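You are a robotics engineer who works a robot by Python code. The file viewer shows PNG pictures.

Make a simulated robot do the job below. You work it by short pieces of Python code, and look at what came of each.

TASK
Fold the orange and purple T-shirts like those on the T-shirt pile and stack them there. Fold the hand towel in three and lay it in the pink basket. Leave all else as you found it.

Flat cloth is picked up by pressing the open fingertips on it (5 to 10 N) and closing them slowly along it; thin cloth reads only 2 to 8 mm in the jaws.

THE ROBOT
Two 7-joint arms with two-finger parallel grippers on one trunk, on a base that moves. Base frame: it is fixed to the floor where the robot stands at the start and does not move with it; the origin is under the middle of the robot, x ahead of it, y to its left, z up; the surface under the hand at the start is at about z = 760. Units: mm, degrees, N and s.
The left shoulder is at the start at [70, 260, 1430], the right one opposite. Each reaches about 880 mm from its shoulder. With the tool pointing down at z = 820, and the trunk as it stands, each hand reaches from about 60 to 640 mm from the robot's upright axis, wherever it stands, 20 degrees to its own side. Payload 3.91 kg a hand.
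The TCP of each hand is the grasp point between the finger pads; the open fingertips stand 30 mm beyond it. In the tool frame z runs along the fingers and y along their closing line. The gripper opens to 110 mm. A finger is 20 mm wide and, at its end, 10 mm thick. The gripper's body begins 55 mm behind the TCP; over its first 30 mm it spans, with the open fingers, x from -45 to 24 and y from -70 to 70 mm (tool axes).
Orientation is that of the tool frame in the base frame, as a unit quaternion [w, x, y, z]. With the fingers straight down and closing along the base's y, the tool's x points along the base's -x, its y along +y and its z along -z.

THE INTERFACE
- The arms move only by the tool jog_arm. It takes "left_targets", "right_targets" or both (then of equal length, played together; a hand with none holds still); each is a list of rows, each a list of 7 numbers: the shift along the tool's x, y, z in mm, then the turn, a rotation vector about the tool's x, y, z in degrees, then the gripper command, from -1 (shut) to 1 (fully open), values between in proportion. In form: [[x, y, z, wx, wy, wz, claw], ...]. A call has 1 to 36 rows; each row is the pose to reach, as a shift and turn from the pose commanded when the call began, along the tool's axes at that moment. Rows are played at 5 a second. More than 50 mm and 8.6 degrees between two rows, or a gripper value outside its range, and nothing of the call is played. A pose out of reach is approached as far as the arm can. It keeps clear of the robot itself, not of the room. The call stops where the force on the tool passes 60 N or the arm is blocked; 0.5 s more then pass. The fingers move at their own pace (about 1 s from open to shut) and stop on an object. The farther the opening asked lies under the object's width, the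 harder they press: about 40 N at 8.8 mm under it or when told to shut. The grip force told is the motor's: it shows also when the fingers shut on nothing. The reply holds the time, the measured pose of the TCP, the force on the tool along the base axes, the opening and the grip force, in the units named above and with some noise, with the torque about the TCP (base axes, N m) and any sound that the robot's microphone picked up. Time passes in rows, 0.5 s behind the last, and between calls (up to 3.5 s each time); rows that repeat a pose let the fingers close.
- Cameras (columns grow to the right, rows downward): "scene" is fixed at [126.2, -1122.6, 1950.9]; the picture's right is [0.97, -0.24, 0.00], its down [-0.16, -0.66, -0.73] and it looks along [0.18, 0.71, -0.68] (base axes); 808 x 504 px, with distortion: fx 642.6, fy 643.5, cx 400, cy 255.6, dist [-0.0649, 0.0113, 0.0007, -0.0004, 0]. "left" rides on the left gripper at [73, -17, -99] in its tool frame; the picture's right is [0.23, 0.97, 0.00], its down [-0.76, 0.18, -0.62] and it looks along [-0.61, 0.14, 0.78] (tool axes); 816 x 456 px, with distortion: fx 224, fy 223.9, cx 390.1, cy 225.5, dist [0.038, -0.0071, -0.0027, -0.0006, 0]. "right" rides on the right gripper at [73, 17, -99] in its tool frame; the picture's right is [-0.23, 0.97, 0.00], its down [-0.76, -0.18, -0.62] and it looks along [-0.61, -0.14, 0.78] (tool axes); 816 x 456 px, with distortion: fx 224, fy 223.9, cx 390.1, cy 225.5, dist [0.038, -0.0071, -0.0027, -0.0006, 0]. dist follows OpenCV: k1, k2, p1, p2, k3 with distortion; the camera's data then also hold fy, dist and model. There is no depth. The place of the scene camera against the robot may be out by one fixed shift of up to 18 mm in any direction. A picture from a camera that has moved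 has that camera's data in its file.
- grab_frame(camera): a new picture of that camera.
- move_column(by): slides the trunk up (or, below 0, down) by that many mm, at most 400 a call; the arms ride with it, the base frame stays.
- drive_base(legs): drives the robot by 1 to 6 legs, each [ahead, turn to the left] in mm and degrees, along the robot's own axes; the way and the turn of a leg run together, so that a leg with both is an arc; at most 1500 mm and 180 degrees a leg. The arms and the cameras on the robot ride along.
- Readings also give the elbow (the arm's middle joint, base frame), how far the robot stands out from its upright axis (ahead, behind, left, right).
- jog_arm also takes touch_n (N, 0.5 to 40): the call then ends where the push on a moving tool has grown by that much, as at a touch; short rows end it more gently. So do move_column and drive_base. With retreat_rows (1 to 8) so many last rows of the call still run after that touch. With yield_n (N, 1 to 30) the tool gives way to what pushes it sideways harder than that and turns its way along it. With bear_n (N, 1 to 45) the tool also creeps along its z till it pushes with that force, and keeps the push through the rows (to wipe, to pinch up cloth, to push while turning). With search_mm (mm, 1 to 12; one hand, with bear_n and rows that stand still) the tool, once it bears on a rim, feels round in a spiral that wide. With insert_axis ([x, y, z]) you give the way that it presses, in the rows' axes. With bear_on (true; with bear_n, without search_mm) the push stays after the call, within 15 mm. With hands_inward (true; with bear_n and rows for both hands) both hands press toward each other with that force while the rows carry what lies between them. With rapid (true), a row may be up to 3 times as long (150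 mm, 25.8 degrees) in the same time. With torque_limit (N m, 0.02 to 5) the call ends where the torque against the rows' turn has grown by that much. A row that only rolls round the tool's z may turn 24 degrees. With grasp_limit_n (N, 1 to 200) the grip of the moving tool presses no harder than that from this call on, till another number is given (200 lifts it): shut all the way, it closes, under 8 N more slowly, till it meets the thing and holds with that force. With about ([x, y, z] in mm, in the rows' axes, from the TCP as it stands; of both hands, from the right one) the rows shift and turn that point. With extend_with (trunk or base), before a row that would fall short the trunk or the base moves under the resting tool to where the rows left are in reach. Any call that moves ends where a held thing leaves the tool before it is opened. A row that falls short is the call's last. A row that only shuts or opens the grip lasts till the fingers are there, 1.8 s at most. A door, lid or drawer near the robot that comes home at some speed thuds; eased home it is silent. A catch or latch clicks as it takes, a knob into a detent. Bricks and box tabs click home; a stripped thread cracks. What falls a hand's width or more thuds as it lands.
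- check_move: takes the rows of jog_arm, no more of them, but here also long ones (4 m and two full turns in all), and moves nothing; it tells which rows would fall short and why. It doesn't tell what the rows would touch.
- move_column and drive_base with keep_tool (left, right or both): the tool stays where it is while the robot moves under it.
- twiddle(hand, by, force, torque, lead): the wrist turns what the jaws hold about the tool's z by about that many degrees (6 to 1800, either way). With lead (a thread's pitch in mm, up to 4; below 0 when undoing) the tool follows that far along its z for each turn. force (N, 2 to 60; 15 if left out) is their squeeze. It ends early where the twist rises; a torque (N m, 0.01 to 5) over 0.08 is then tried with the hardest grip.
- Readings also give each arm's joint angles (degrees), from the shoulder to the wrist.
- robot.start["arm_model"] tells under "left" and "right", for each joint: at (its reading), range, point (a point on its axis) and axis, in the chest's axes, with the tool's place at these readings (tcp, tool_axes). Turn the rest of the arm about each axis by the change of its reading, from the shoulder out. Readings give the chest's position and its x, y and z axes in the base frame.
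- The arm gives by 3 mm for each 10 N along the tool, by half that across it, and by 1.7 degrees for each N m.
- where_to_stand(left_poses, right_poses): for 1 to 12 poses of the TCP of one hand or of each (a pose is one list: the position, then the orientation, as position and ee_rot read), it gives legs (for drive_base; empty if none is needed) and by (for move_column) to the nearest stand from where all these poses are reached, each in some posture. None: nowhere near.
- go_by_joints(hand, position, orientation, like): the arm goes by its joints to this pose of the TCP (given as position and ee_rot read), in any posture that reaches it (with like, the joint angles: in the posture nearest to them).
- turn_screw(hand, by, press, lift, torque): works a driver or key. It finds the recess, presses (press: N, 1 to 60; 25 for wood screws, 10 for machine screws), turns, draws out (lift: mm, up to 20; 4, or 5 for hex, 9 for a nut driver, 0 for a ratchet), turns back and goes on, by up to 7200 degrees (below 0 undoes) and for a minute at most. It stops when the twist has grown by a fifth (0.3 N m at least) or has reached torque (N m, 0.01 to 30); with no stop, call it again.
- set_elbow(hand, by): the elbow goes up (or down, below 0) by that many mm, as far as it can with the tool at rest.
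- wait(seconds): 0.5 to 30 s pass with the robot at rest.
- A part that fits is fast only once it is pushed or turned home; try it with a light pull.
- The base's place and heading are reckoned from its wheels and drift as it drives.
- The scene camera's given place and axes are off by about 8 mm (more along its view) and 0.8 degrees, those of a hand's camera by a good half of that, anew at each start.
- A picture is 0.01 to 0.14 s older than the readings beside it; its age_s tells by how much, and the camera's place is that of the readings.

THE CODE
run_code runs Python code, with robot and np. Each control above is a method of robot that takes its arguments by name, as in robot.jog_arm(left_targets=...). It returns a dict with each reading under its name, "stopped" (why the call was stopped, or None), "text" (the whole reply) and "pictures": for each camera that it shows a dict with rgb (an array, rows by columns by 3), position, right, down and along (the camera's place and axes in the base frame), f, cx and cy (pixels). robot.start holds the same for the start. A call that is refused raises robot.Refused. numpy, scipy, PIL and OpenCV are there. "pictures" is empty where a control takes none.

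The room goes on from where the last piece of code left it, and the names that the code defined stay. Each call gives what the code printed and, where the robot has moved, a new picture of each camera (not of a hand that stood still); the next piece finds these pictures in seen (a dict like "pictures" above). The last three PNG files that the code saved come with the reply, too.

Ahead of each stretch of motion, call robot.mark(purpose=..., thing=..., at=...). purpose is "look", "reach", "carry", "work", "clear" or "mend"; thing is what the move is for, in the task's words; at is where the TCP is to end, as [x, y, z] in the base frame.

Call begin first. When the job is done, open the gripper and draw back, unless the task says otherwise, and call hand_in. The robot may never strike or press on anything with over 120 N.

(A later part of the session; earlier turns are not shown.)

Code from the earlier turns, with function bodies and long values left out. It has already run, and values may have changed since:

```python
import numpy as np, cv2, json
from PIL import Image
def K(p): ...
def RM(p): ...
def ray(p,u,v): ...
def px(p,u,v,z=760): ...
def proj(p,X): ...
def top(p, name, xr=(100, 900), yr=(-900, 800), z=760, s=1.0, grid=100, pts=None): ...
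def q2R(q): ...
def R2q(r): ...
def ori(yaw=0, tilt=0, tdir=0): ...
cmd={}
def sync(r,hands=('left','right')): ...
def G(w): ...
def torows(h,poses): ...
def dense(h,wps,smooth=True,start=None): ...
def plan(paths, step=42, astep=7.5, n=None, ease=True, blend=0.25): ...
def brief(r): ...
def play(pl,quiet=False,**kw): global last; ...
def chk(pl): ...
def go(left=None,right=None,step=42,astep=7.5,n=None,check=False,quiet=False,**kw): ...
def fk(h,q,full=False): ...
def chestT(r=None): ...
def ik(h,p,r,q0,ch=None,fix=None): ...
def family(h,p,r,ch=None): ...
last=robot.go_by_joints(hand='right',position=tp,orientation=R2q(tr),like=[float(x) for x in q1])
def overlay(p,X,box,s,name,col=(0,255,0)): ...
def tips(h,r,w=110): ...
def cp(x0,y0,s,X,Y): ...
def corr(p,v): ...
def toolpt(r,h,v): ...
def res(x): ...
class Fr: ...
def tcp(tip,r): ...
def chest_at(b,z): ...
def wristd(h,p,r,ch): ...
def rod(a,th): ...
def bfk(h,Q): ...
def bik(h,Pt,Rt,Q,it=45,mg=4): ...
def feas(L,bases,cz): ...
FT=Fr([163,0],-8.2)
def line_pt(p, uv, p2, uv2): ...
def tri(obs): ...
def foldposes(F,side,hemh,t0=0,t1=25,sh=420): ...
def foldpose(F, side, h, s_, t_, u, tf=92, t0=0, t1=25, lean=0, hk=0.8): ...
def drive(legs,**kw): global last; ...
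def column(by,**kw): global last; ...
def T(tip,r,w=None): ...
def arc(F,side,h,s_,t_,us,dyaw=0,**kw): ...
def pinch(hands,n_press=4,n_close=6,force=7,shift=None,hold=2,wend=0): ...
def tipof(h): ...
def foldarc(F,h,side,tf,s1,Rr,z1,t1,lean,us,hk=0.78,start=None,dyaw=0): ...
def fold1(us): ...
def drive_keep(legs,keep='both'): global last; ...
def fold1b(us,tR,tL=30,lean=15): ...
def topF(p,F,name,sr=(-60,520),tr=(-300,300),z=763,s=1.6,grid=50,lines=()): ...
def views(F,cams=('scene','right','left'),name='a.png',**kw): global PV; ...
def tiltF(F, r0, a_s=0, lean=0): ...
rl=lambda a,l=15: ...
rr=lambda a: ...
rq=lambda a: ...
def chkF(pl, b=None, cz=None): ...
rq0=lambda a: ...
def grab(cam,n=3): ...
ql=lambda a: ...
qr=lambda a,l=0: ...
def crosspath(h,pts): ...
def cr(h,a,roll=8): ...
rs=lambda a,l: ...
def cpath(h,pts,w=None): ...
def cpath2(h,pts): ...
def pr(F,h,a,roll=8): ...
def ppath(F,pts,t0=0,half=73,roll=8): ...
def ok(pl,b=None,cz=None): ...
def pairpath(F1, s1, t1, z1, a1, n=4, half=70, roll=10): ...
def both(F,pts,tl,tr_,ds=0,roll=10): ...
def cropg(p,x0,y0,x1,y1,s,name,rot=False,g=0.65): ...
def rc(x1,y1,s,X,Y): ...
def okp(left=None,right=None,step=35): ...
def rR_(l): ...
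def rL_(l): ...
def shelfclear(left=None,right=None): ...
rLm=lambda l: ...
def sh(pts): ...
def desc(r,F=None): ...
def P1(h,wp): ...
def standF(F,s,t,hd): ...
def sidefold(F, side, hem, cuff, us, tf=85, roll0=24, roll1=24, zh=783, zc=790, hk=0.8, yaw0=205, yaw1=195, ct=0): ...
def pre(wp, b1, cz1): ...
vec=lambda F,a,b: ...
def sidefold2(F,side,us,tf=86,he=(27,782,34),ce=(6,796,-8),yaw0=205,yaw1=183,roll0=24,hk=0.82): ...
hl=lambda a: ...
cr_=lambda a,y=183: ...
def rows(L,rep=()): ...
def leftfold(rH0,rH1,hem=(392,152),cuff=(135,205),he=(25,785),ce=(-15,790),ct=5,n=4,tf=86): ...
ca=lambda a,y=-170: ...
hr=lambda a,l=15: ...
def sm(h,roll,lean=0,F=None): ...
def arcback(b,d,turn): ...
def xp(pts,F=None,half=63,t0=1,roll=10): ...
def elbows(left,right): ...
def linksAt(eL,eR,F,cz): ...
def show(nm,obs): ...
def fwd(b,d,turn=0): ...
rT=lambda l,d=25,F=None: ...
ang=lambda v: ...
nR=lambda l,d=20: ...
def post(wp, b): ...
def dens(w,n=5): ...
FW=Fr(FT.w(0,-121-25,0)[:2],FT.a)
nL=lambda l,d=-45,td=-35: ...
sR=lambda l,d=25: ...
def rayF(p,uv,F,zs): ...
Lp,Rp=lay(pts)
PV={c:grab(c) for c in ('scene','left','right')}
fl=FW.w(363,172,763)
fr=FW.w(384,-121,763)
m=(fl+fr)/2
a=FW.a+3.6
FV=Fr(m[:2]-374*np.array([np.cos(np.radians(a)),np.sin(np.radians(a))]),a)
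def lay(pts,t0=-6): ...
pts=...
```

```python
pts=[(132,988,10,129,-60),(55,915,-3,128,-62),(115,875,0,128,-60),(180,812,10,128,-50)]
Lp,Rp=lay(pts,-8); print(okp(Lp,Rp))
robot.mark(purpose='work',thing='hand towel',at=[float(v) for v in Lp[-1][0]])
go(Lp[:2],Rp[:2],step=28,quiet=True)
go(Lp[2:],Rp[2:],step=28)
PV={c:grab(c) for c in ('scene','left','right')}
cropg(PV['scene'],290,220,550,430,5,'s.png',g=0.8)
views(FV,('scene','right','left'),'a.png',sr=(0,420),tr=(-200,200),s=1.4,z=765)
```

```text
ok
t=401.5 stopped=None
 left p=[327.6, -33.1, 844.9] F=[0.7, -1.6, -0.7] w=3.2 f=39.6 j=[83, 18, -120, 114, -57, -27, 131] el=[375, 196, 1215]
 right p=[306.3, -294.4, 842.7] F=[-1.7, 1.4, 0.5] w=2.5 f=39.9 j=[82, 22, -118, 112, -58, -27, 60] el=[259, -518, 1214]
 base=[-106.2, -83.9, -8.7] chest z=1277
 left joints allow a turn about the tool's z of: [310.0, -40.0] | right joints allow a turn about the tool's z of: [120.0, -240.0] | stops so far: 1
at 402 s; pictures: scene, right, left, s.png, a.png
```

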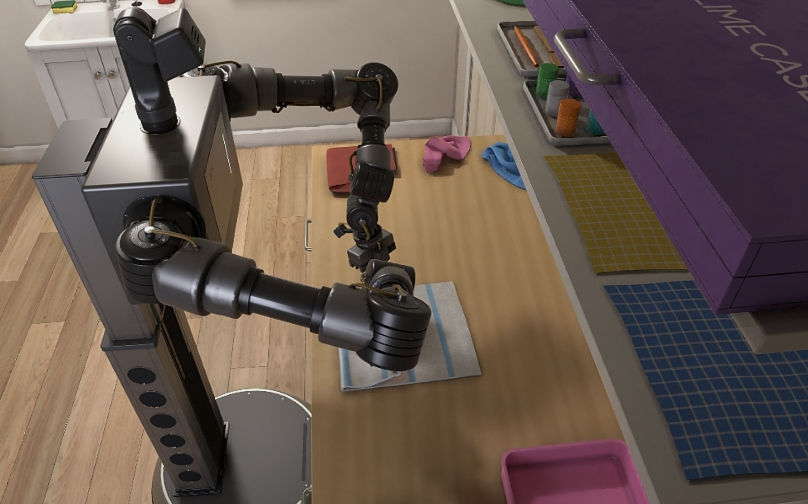

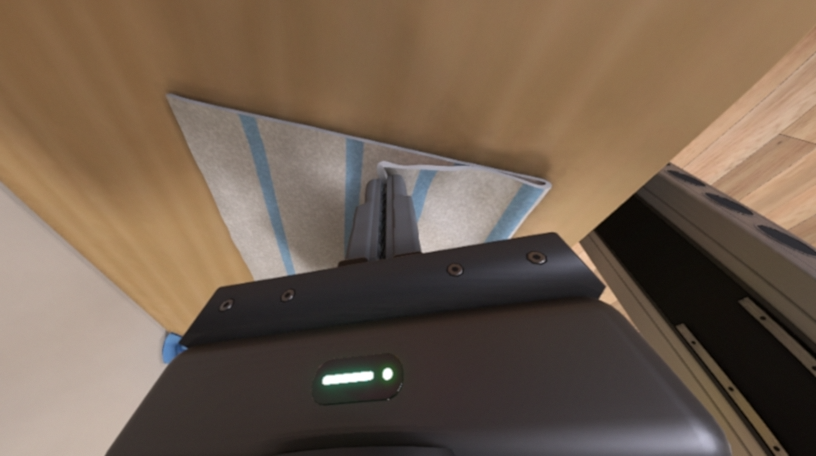

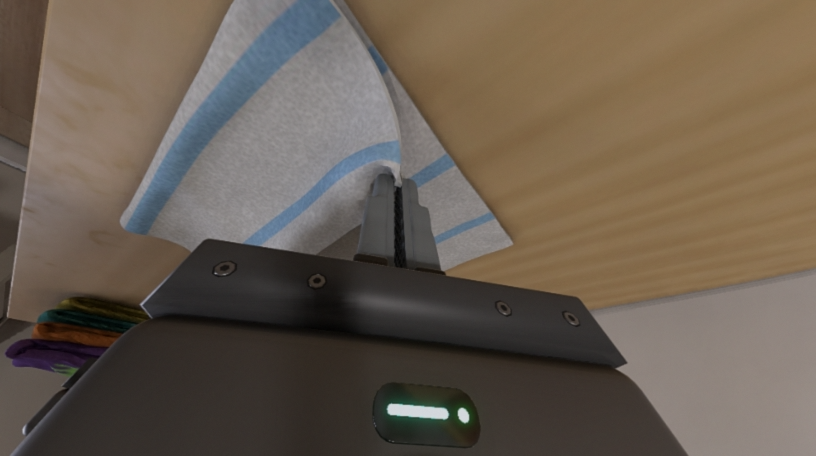

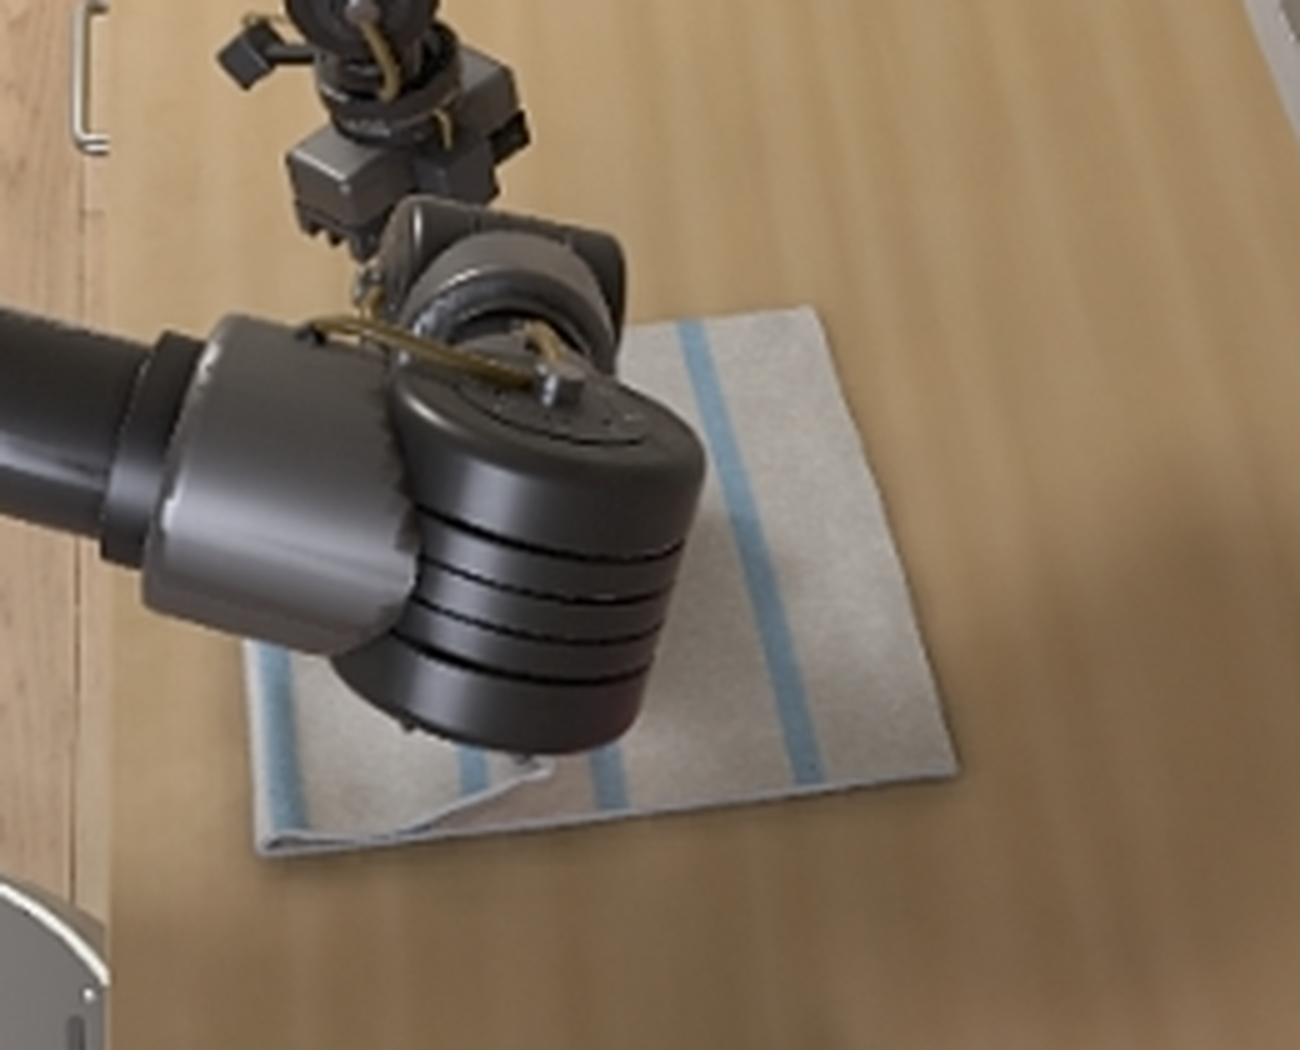

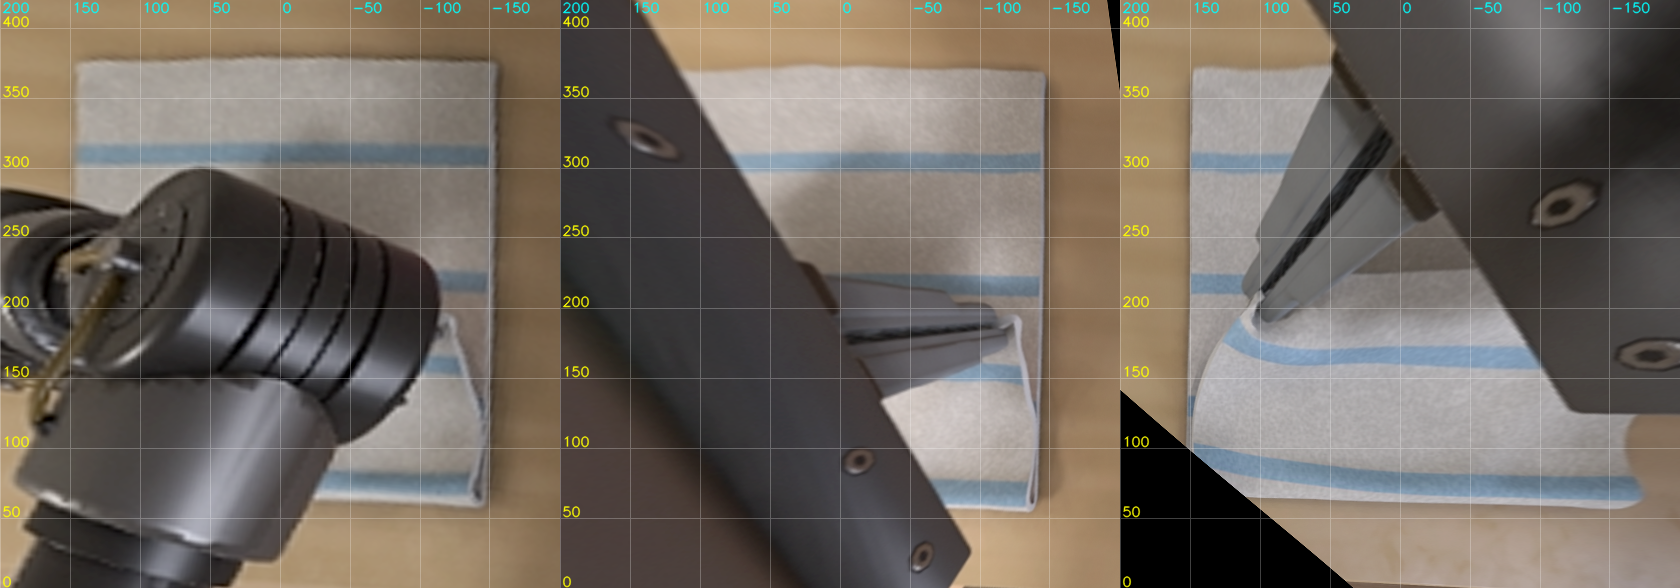

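```python
pts1=[(115,872,0,128,-60),(50,908,-5,128,-62),(41,899,-6,128,-62)]
pts2=[(100,862,0,128,-60),(165,800,8,128,-50)]
print(okp(*lay(pts1+pts2,-7)))
Lp,Rp=lay(pts1,-7); L2,R2=lay(pts2,-7)
robot.mark(purpose='mend',thing='hand towel',at=[float(v) for v in L2[-1][0]])
go(Lp,Rp,step=30,quiet=True)
go(L2,R2,step=28)
views(FV,('scene','right','left'),'a.png',sr=(0,420),tr=(-200,200),s=1.4,z=767)
```

```text
ok
t=405.3 stopped=None
 left p=[313.5, -37.6, 825.9] F=[0.2, -0.3, -0.7] w=3.2 f=39.7 j=[80, 15, -120, 111, -58, -27, 132] el=[374, 179, 1199]
 right p=[292.8, -290.1, 828.9] F=[0.0, 0.0, -0.2] w=2.5 f=40.4 j=[80, 21, -119, 111, -58, -26, 60] el=[261, -513, 1204]
 base=[-106.2, -83.9, -8.7] chest z=1275
 left joints allow a turn about the tool's z of: [310.0, -40.0] | right joints allow a turn about the tool's z of: [110.0, -240.0] | stops so far: 1
at 405 s; pictures: scene, right, left, a.png
```

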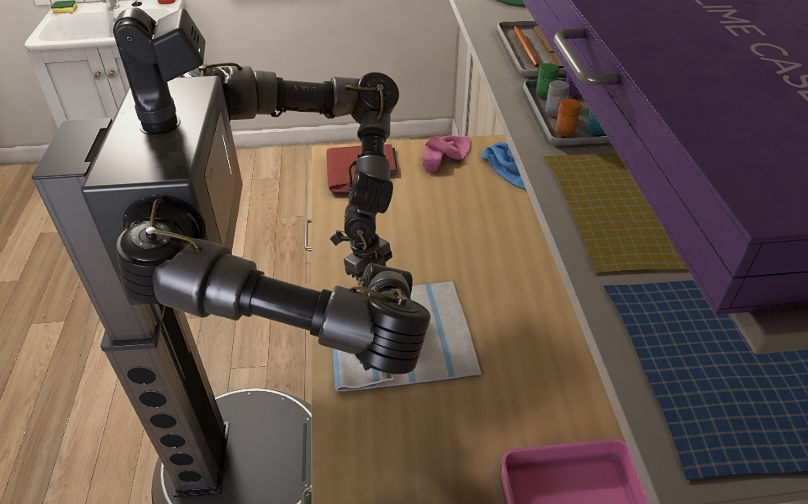

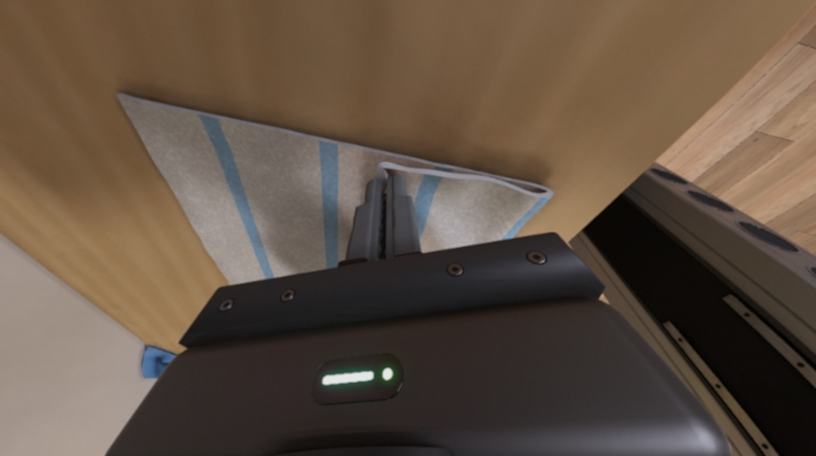

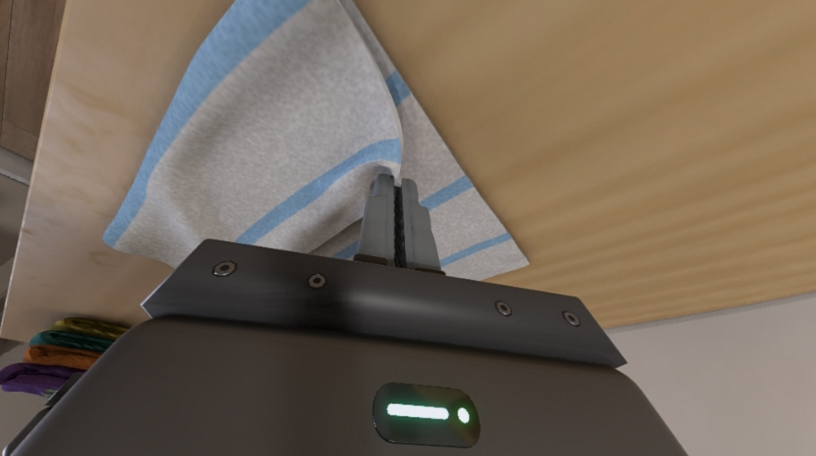

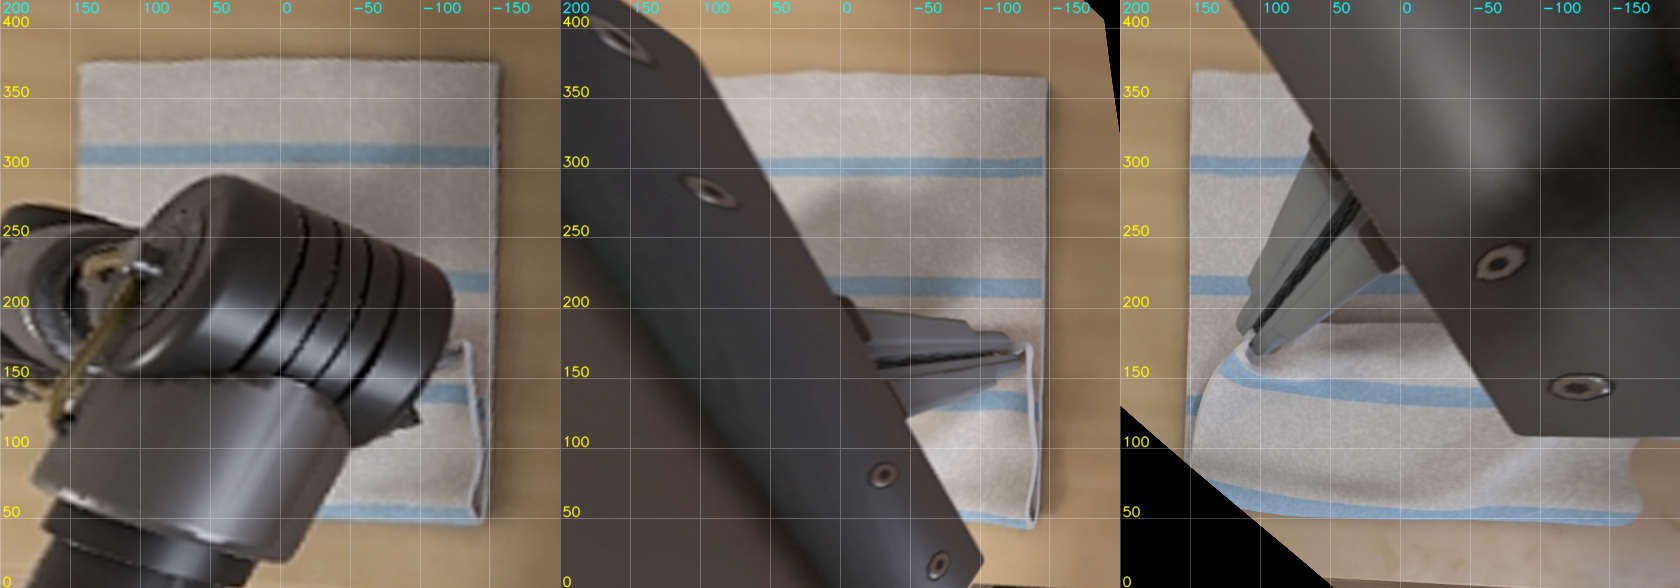

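```python
Lp,Rp=lay([(184,776,10,128,-50)],-7)
up=lay([(190,815,8,128,-55)],-7)
for roll in (0,10,20):
  for cz in (None,1240,1210):
    Lq=[T(FV.w(300,135,830),pr(FV,'left',0,roll)),T(FV.w(362,135,766),pr(FV,'left',0,roll))]
    Rq=[T(FV.w(300,-135,830),pr(FV,'right',0,roll)),T(FV.w(362,-135,766),pr(FV,'right',0,roll))]
    print(roll,cz,ok({'left':dens([cmd['left']]+Lq),'right':dens([cmd['right']]+Rq)},None,cz))
for yw in (-75,-60):
  for ln in (15,25):
    Lq=[T(FV.w(300,135,830),ori(FV.a+yw,ln,FV.a+yw)),T(FV.w(362,135,766),ori(FV.a+yw,ln,FV.a+yw))]
    Rq=[T(FV.w(300,-135,830),ori(FV.a-yw,ln,FV.a-yw)),T(FV.w(362,-135,766),ori(FV.a-yw,ln,FV.a-yw))]
    print(yw,ln,okp(Lq,Rq))
FB=Fr(last['robot x, y, heading'][:2],last['robot x, y, heading'][2]); print(FB.l(FV.w(362,135,0)),FB.l(FV.w(362,-135,0)))
```

```text
0 None ok
0 1240 ok
0 1210 ok
10 None ok
10 1240 ok
10 1210 ok
20 None ok
20 1240 ok
20 1210 ok
-75 15 ok
-75 25 ok
-60 15 ok
-60 25 ok
[606.32765292 140.21453556] [ 625.63196289 -129.09447583]
at 405 s; pictures: scene
```

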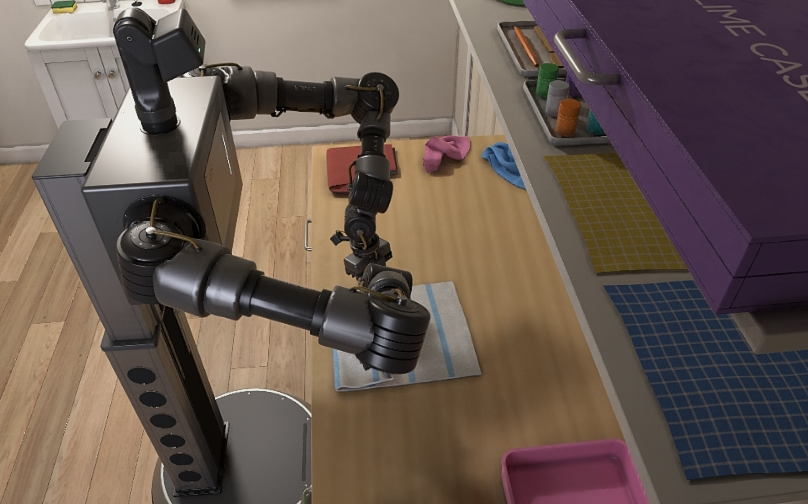

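```python
Lp,Rp=lay([(184,776,10,128,-50)],-7)
robot.mark(purpose='work',thing='hand towel',at=[float(v) for v in Lp[-1][0]])
go(Lp,Rp,step=18,quiet=True)
def wd(wp,w): return (wp[0],wp[1],G(w))
robot.mark(purpose='clear',thing='hand towel',at=[float(v) for v in tcp(FV.w(235,128,830),pr(FV,'left',0,8))])
La,Ra=lay([(185,779,10,128,-50),(187,783,10,128,-50)],-7)
play({'left':[wd(La[0],20),wd(La[0],32),wd(La[1],32),wd(La[1],32)],'right':[wd(Ra[0],20),wd(Ra[0],32),wd(Ra[1],32),wd(Ra[1],32)]},quiet=True)
Lb,Rb=lay([(196,815,8,129,-56)],-7)
go(Lb+[T(FV.w(250,128,838),ori(FV.a-72,8,FV.a-65),32)],Rb+[T(FV.w(250,-135,838),ori(FV.a+102,8,FV.a+60),32)],step=30)
views(FV,('scene','right','left'),'a.png',sr=(0,420),tr=(-200,200),s=1.4,z=765)
```

```text
t=409.3 stopped=None
 left p=[403.3, -30.7, 866.7] F=[0.1, 0.2, -0.3] w=31.9 f=0.0 j=[88, 19, -120, 100, -53, -9, 101] el=[377, 206, 1249]
 right p=[377.3, -300.6, 868.6] F=[-0.2, 0.1, 0.2] w=32.1 f=0.2 j=[85, 22, -113, 96, -58, -8, 57] el=[259, -518, 1230]
 base=[-106.2, -83.9, -8.7] chest z=1276
 left joints allow a turn about the tool's z of: [280.0, -80.0] | right joints allow a turn about the tool's z of: [120.0, -240.0] | stops so far: 1
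at 409 s; pictures: scene, right, left, a.png
```

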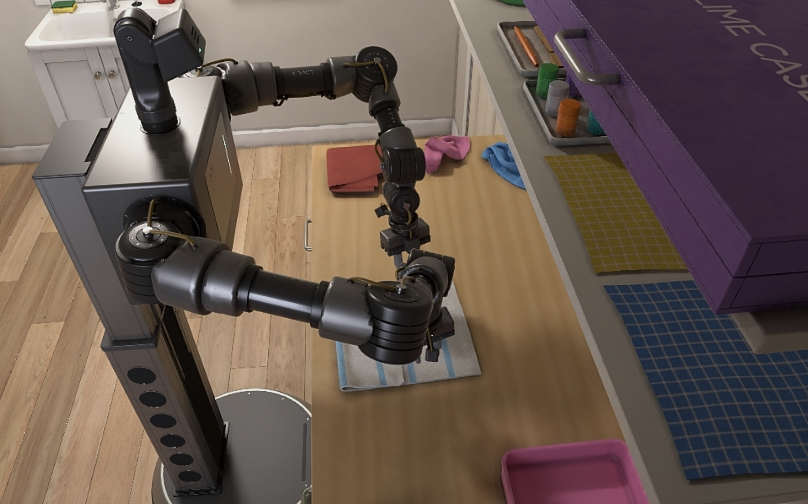

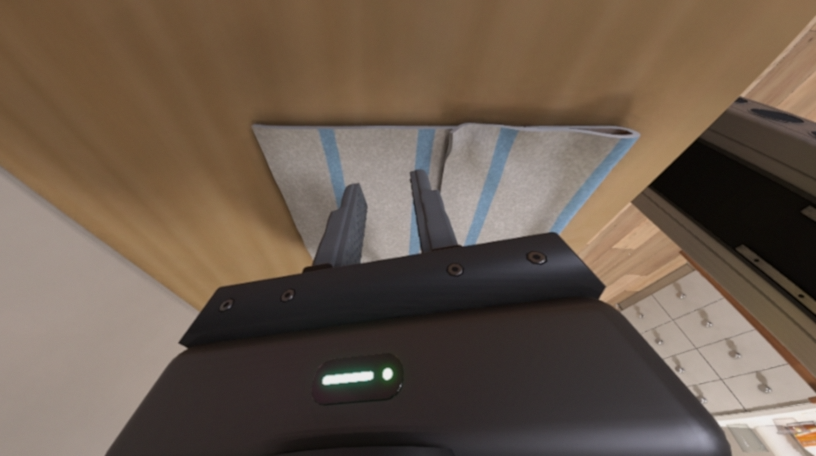

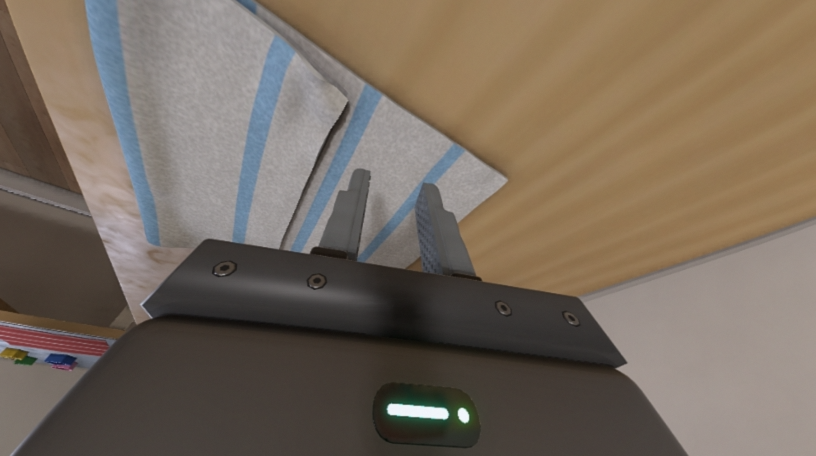

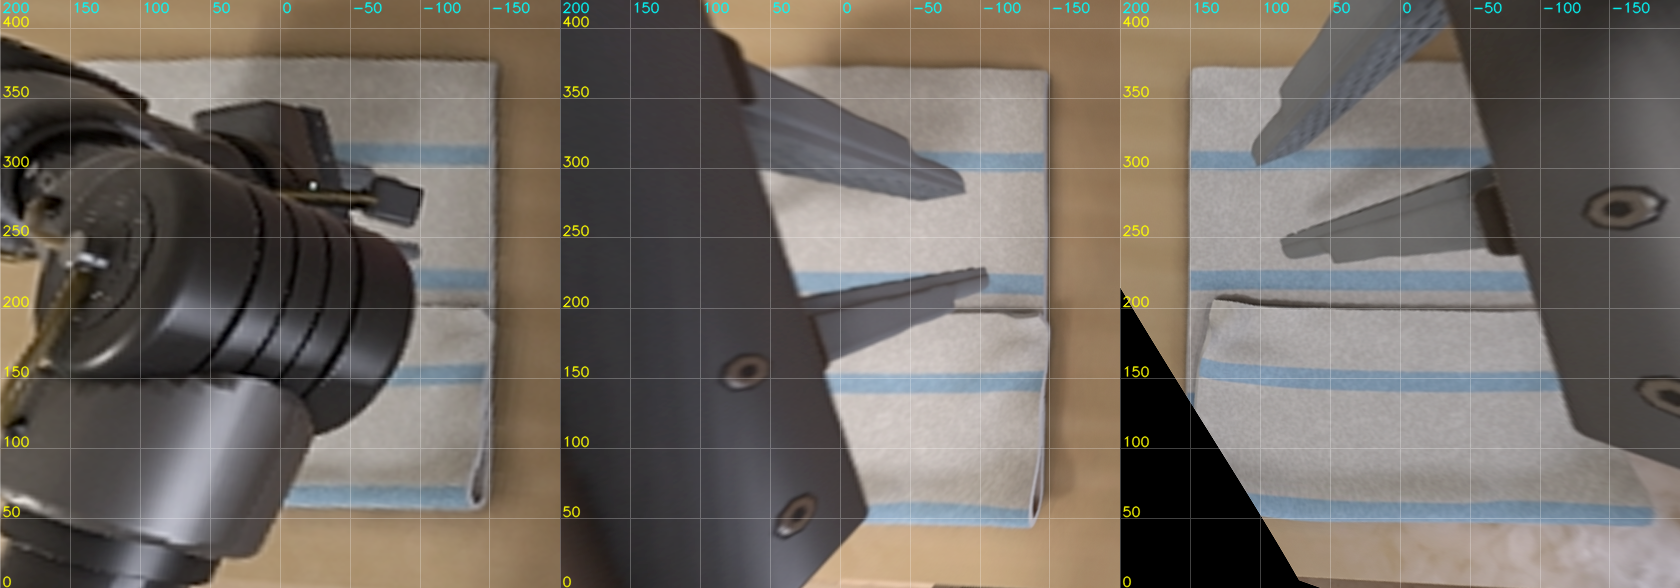

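```python
def xq(pts,half=134,t0=0,roll=8): return xp(pts,F=FV,half=half,t0=t0,roll=roll)
Lp,Rp=xq([(345,818,0,30),(362,792,0,29),(362,771,0,28)])
print(okp(Lp,Rp),shelfclear(Lp,Rp))
robot.mark(purpose='reach',thing='hand towel',at=[float(v) for v in Lp[-1][0]])
go(Lp,Rp,step=32)
PV={c:grab(c) for c in ('left','right')}
cropg(PV['left'],280,80,520,250,4,'l.png',g=0.8)
cropg(PV['right'],270,80,510,250,4,'r.png',g=0.8)
Image.fromarray(np.hstack([np.array(Image.open('l.png')),np.array(Image.open('r.png'))])).save('a.png')
import os; os.remove('l.png'); os.remove('r.png')
```

```text
ok {'left': 171, 'right': 192}
t=411.3 stopped=None
 left p=[512.6, -33.8, 801.9] F=[-0.8, 0.6, -0.1] w=28.4 f=0.0 j=[82, 9, -127, 61, -45, 14, 63] el=[377, 139, 1204]
 right p=[491.8, -311.1, 801.1] F=[0.2, -0.3, -0.9] w=27.8 f=0.1 j=[76, 5, -117, 45, -55, 15, 42] el=[284, -414, 1172]
 base=[-106.2, -83.9, -8.7] chest z=1275
 left joints allow a turn about the tool's z of: [250.0, -320.0] | right joints allow a turn about the tool's z of: [320.0, -240.0] | stops so far: 1
at 411 s; pictures: scene, right, left, a.png
```

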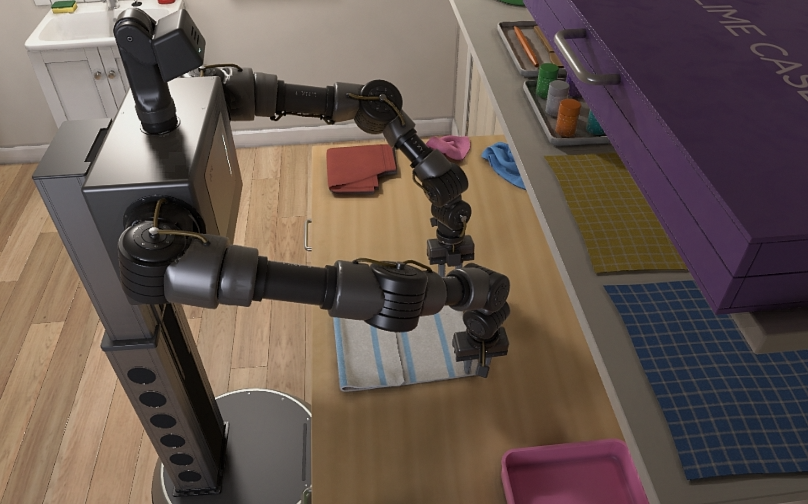

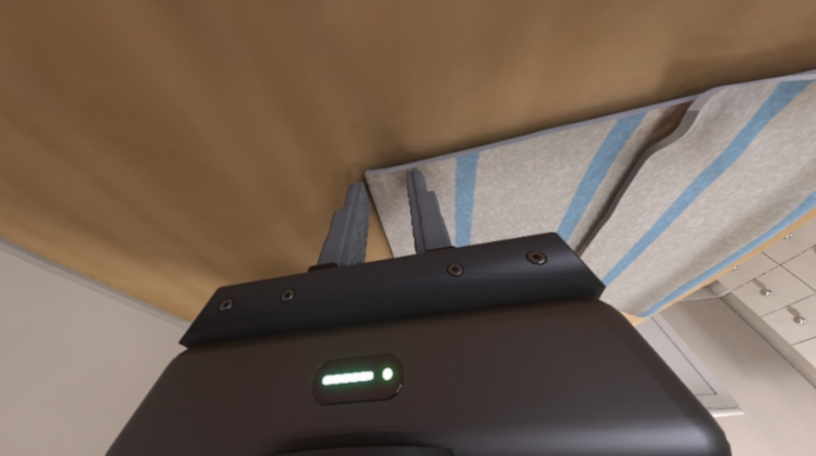

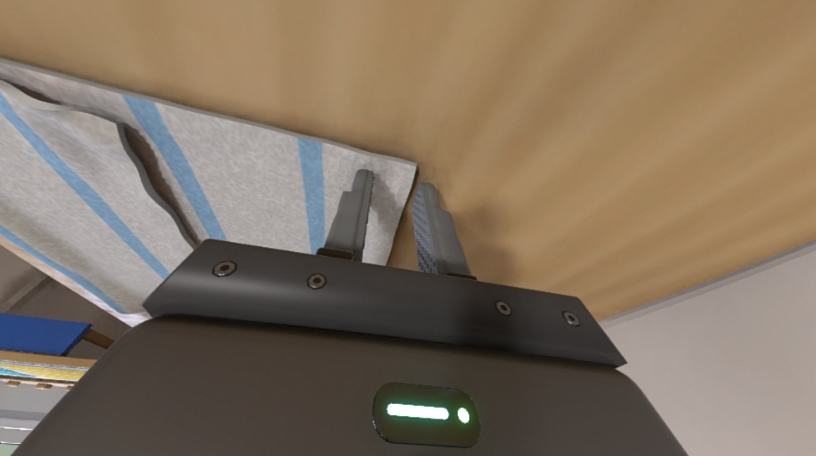

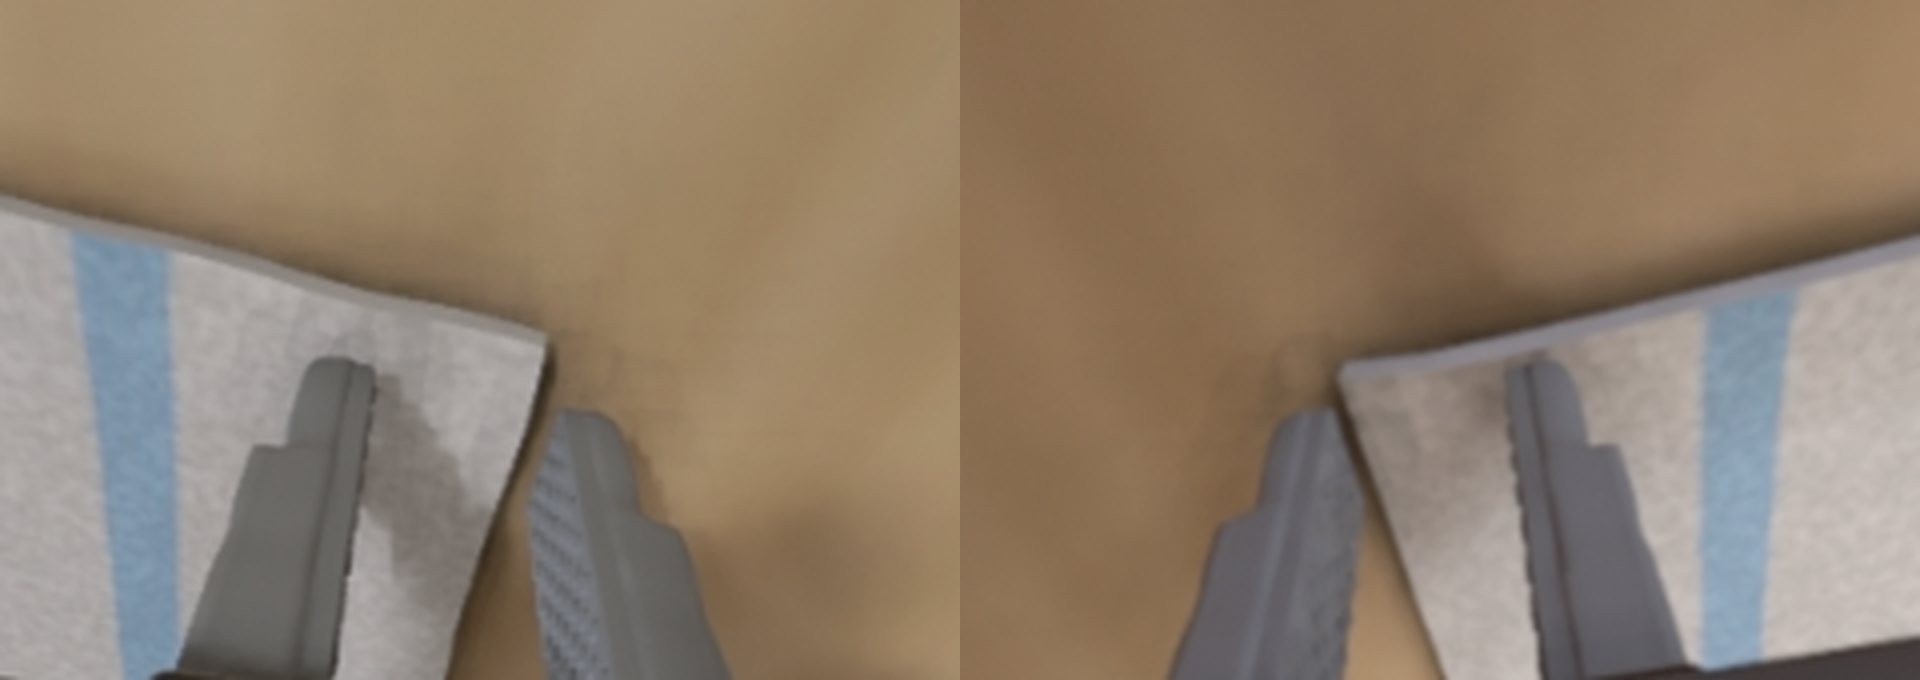

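```python
pinch(['left','right'],n_press=4,n_close=5,force=7,shift={'left':vec(FV,-11,0),'right':vec(FV,-11,0)})
print(FV.l(tipof('left')),FV.l(tipof('right')),tipof('left')[2],tipof('right')[2])
def both(name='a.png'):
    global PV
    PV={c:grab(c) for c in ('left','right')}
    ims=[]
    for c,x0 in (('left',280),('right',270)):
        a=PV[c]['rgb'][80:250,x0:x0+240]; a=(255*(a/255.)**0.8).astype(np.uint8)
        ims.append(np.array(Image.fromarray(a).resize((960,680),Image.LANCZOS)))
    Image.fromarray(np.hstack(ims)).save(name)
both()
```

```text
t=413.9 stopped=None
 left p=[503.8, -35.3, 795.2] F=[0.9, -0.2, 5.8] w=7.5 f=6.2 j=[81, 10, -126, 62, -44, 11, 64] el=[372, 148, 1196]
 right p=[480.5, -307.9, 793.3] F=[2.0, 0.1, 8.1] w=0.0 f=31.2 j=[76, 6, -116, 48, -54, 12, 44] el=[279, -422, 1168]
 base=[-106.2, -83.9, -8.7] chest z=1276
 left joints allow a turn about the tool's z of: [250.0, -310.0] | right joints allow a turn about the tool's z of: [310.0, -240.0] | stops so far: 1
[351.33653834 131.68478579] [ 349.97381725 -133.55538535] 765.4919579377529 763.5919579377528
at 414 s; pictures: scene, right, left, a.png
```

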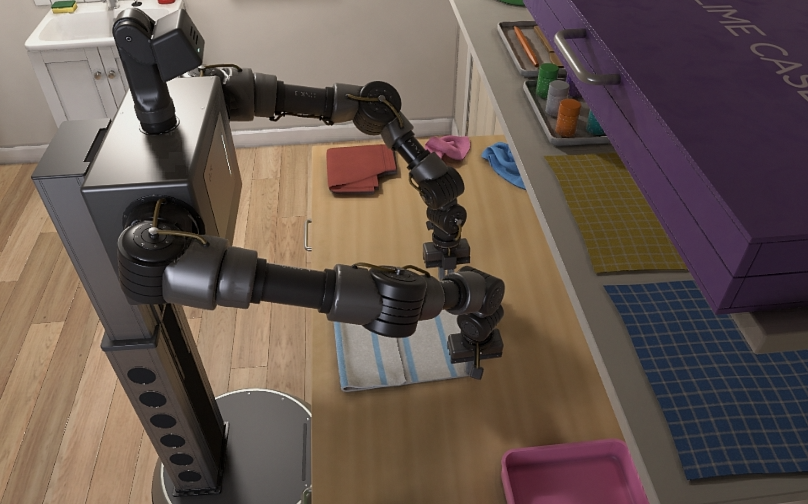

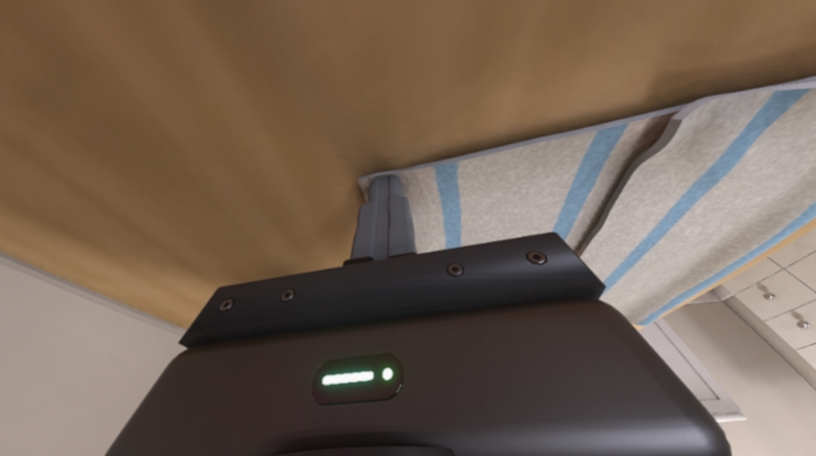

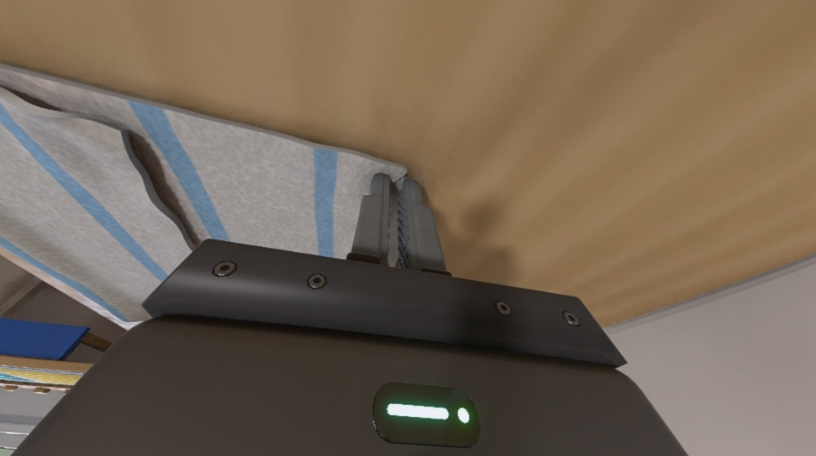

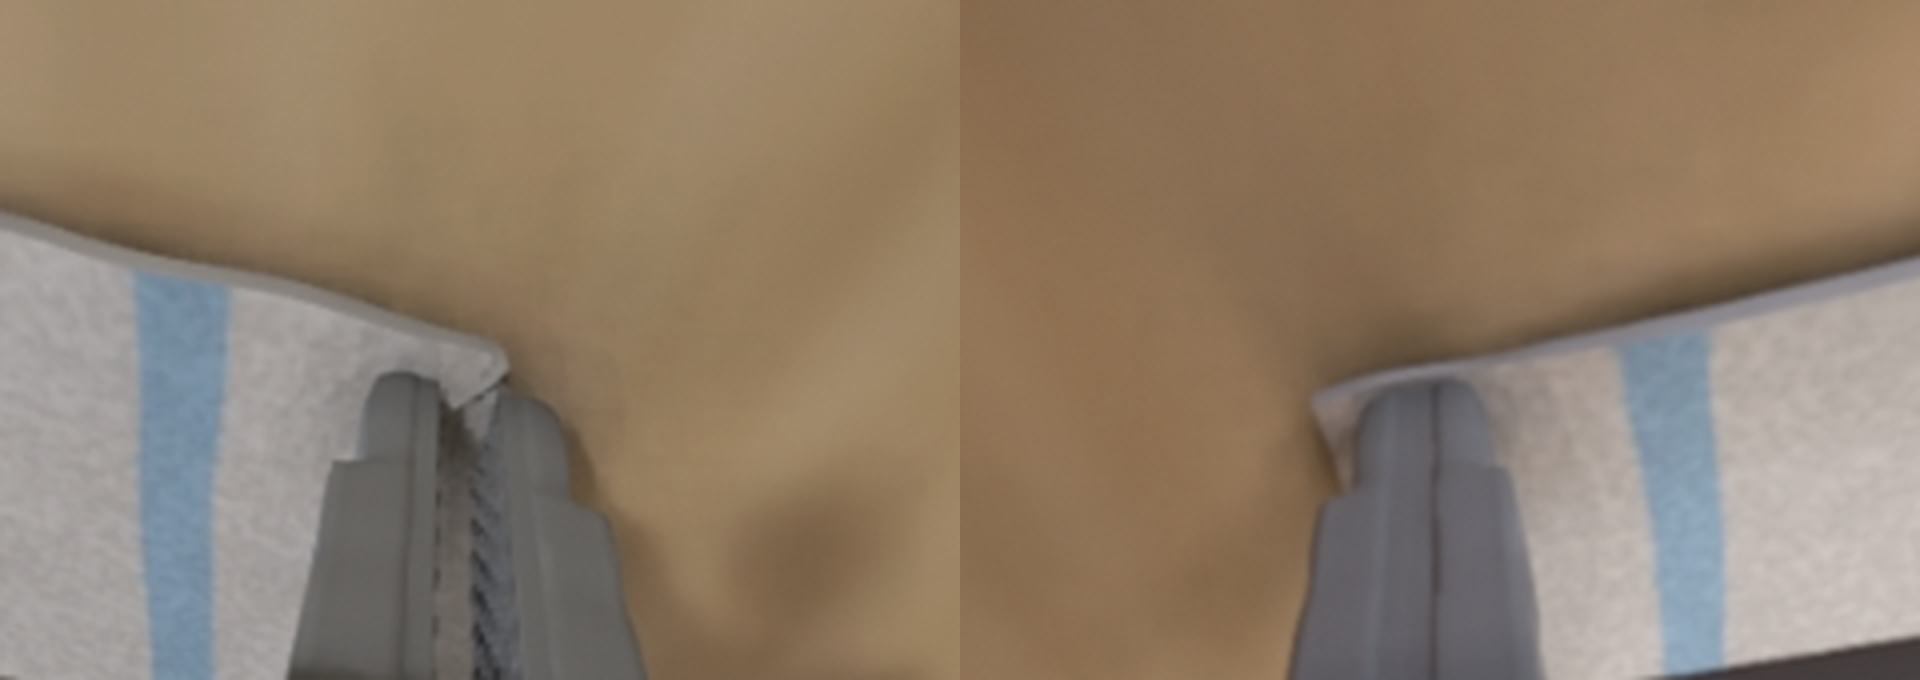

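```python
rr=pr(FV,'right',-4,8)
Rp=[T(FV.w(351,-133,772),pr(FV,'right',-1,8),10),T(FV.w(361,-132,774),rr,32),T(FV.w(361,-132,768),rr,32)]
print(okp(right=Rp))
robot.mark(purpose='mend',thing='hand towel',at=[float(v) for v in Rp[-1][0]])
go(right=Rp,step=12)
both()
```

```text
ok
t=415.8 stopped=None
 left p=[503.9, -35.4, 795.2] F=[2.5, -0.3, 6.7] w=7.5 f=6.1 j=[81, 10, -126, 62, -44, 11, 64] el=[372, 148, 1196]
 right p=[494.2, -308.9, 795.0] F=[-1.6, 0.4, 1.1] w=31.8 f=0.1 j=[75, -2, -124, 29, -57, 28, 38] el=[284, -366, 1159]
 base=[-106.2, -83.9, -8.7] chest z=1276
 right joints allow a turn about the tool's z of: [140.0, -230.0] | stops so far: 1
at 416 s; pictures: scene, right, a.png
```

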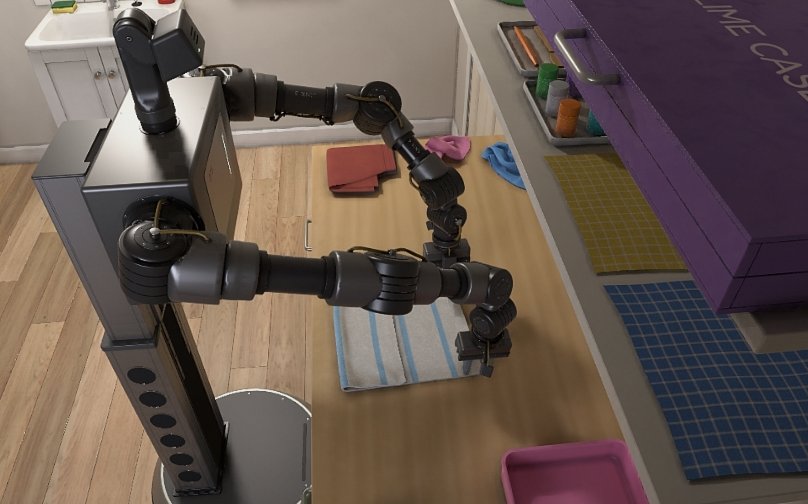

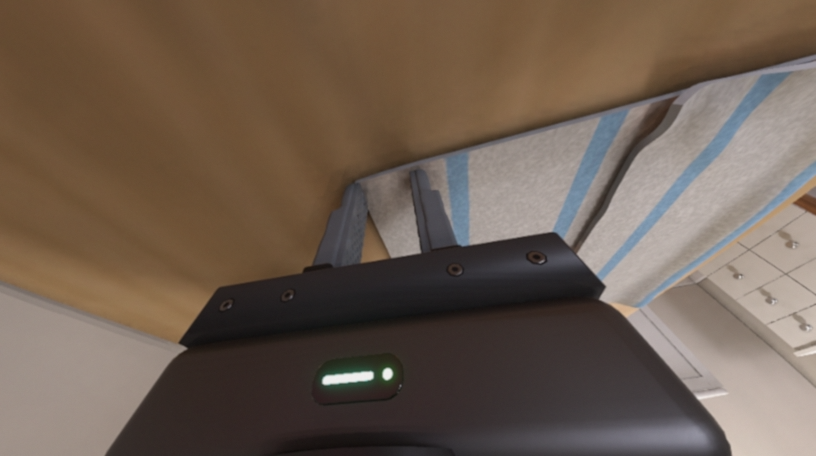

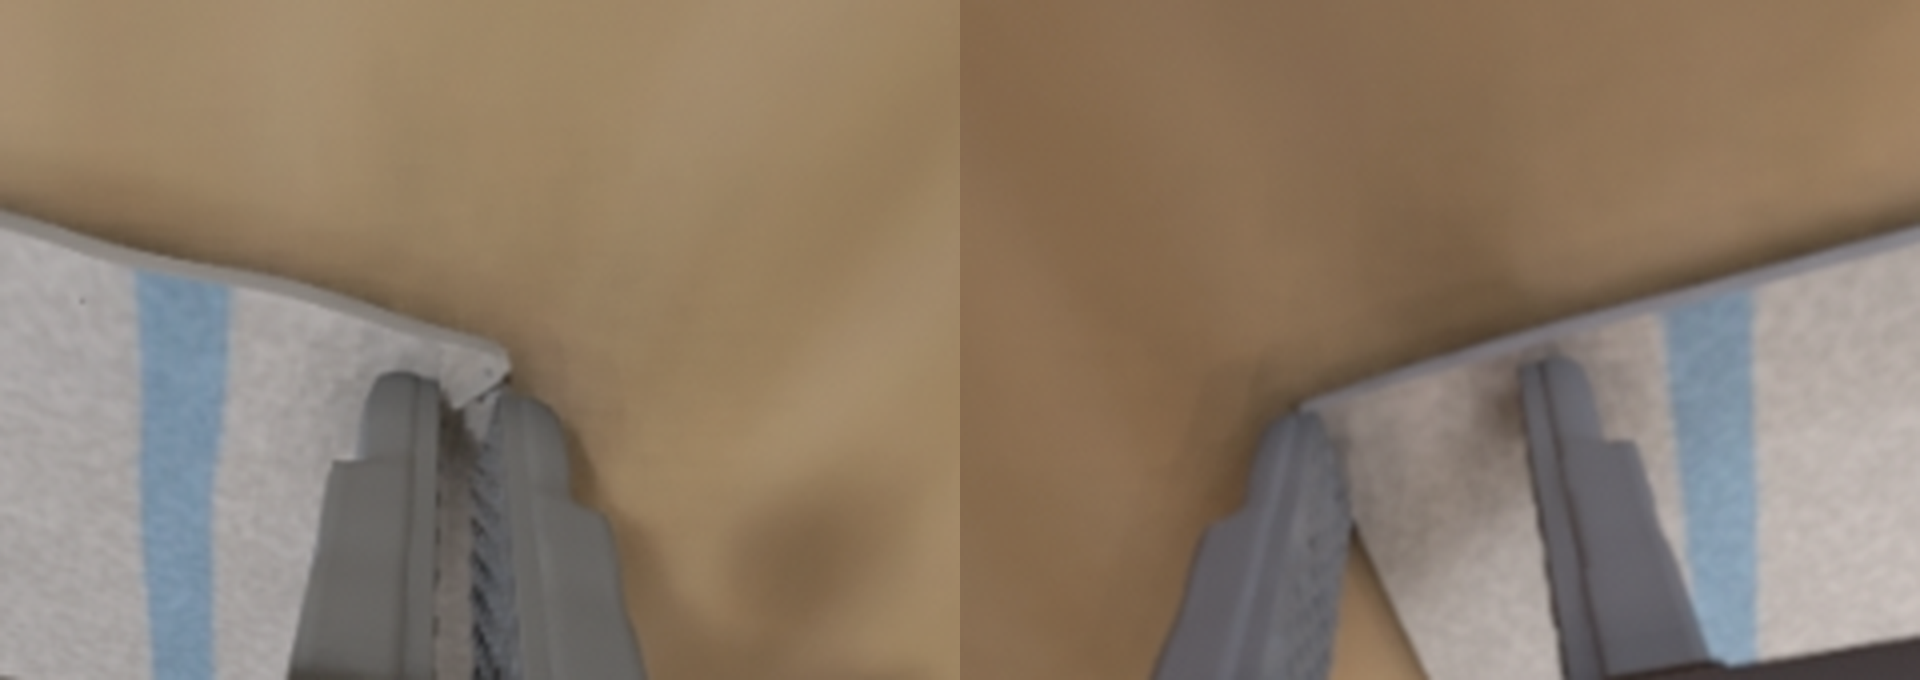

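```python
p,r,g=cmd['right']
play({'right':[(p+[0,0,2],r,G(42)),(p+[0,0,1],r,G(42))]},quiet=True)
both('b.png')
print(last['right_position'],last['right_wrist_force'],last['right_grip_width'],cmd['left'][2])
```

```text
[494.0, -308.9, 794.9] [0.7, -0.4, 2.6] 42.2 -1.0
at 416 s; pictures: scene, right, b.png
```

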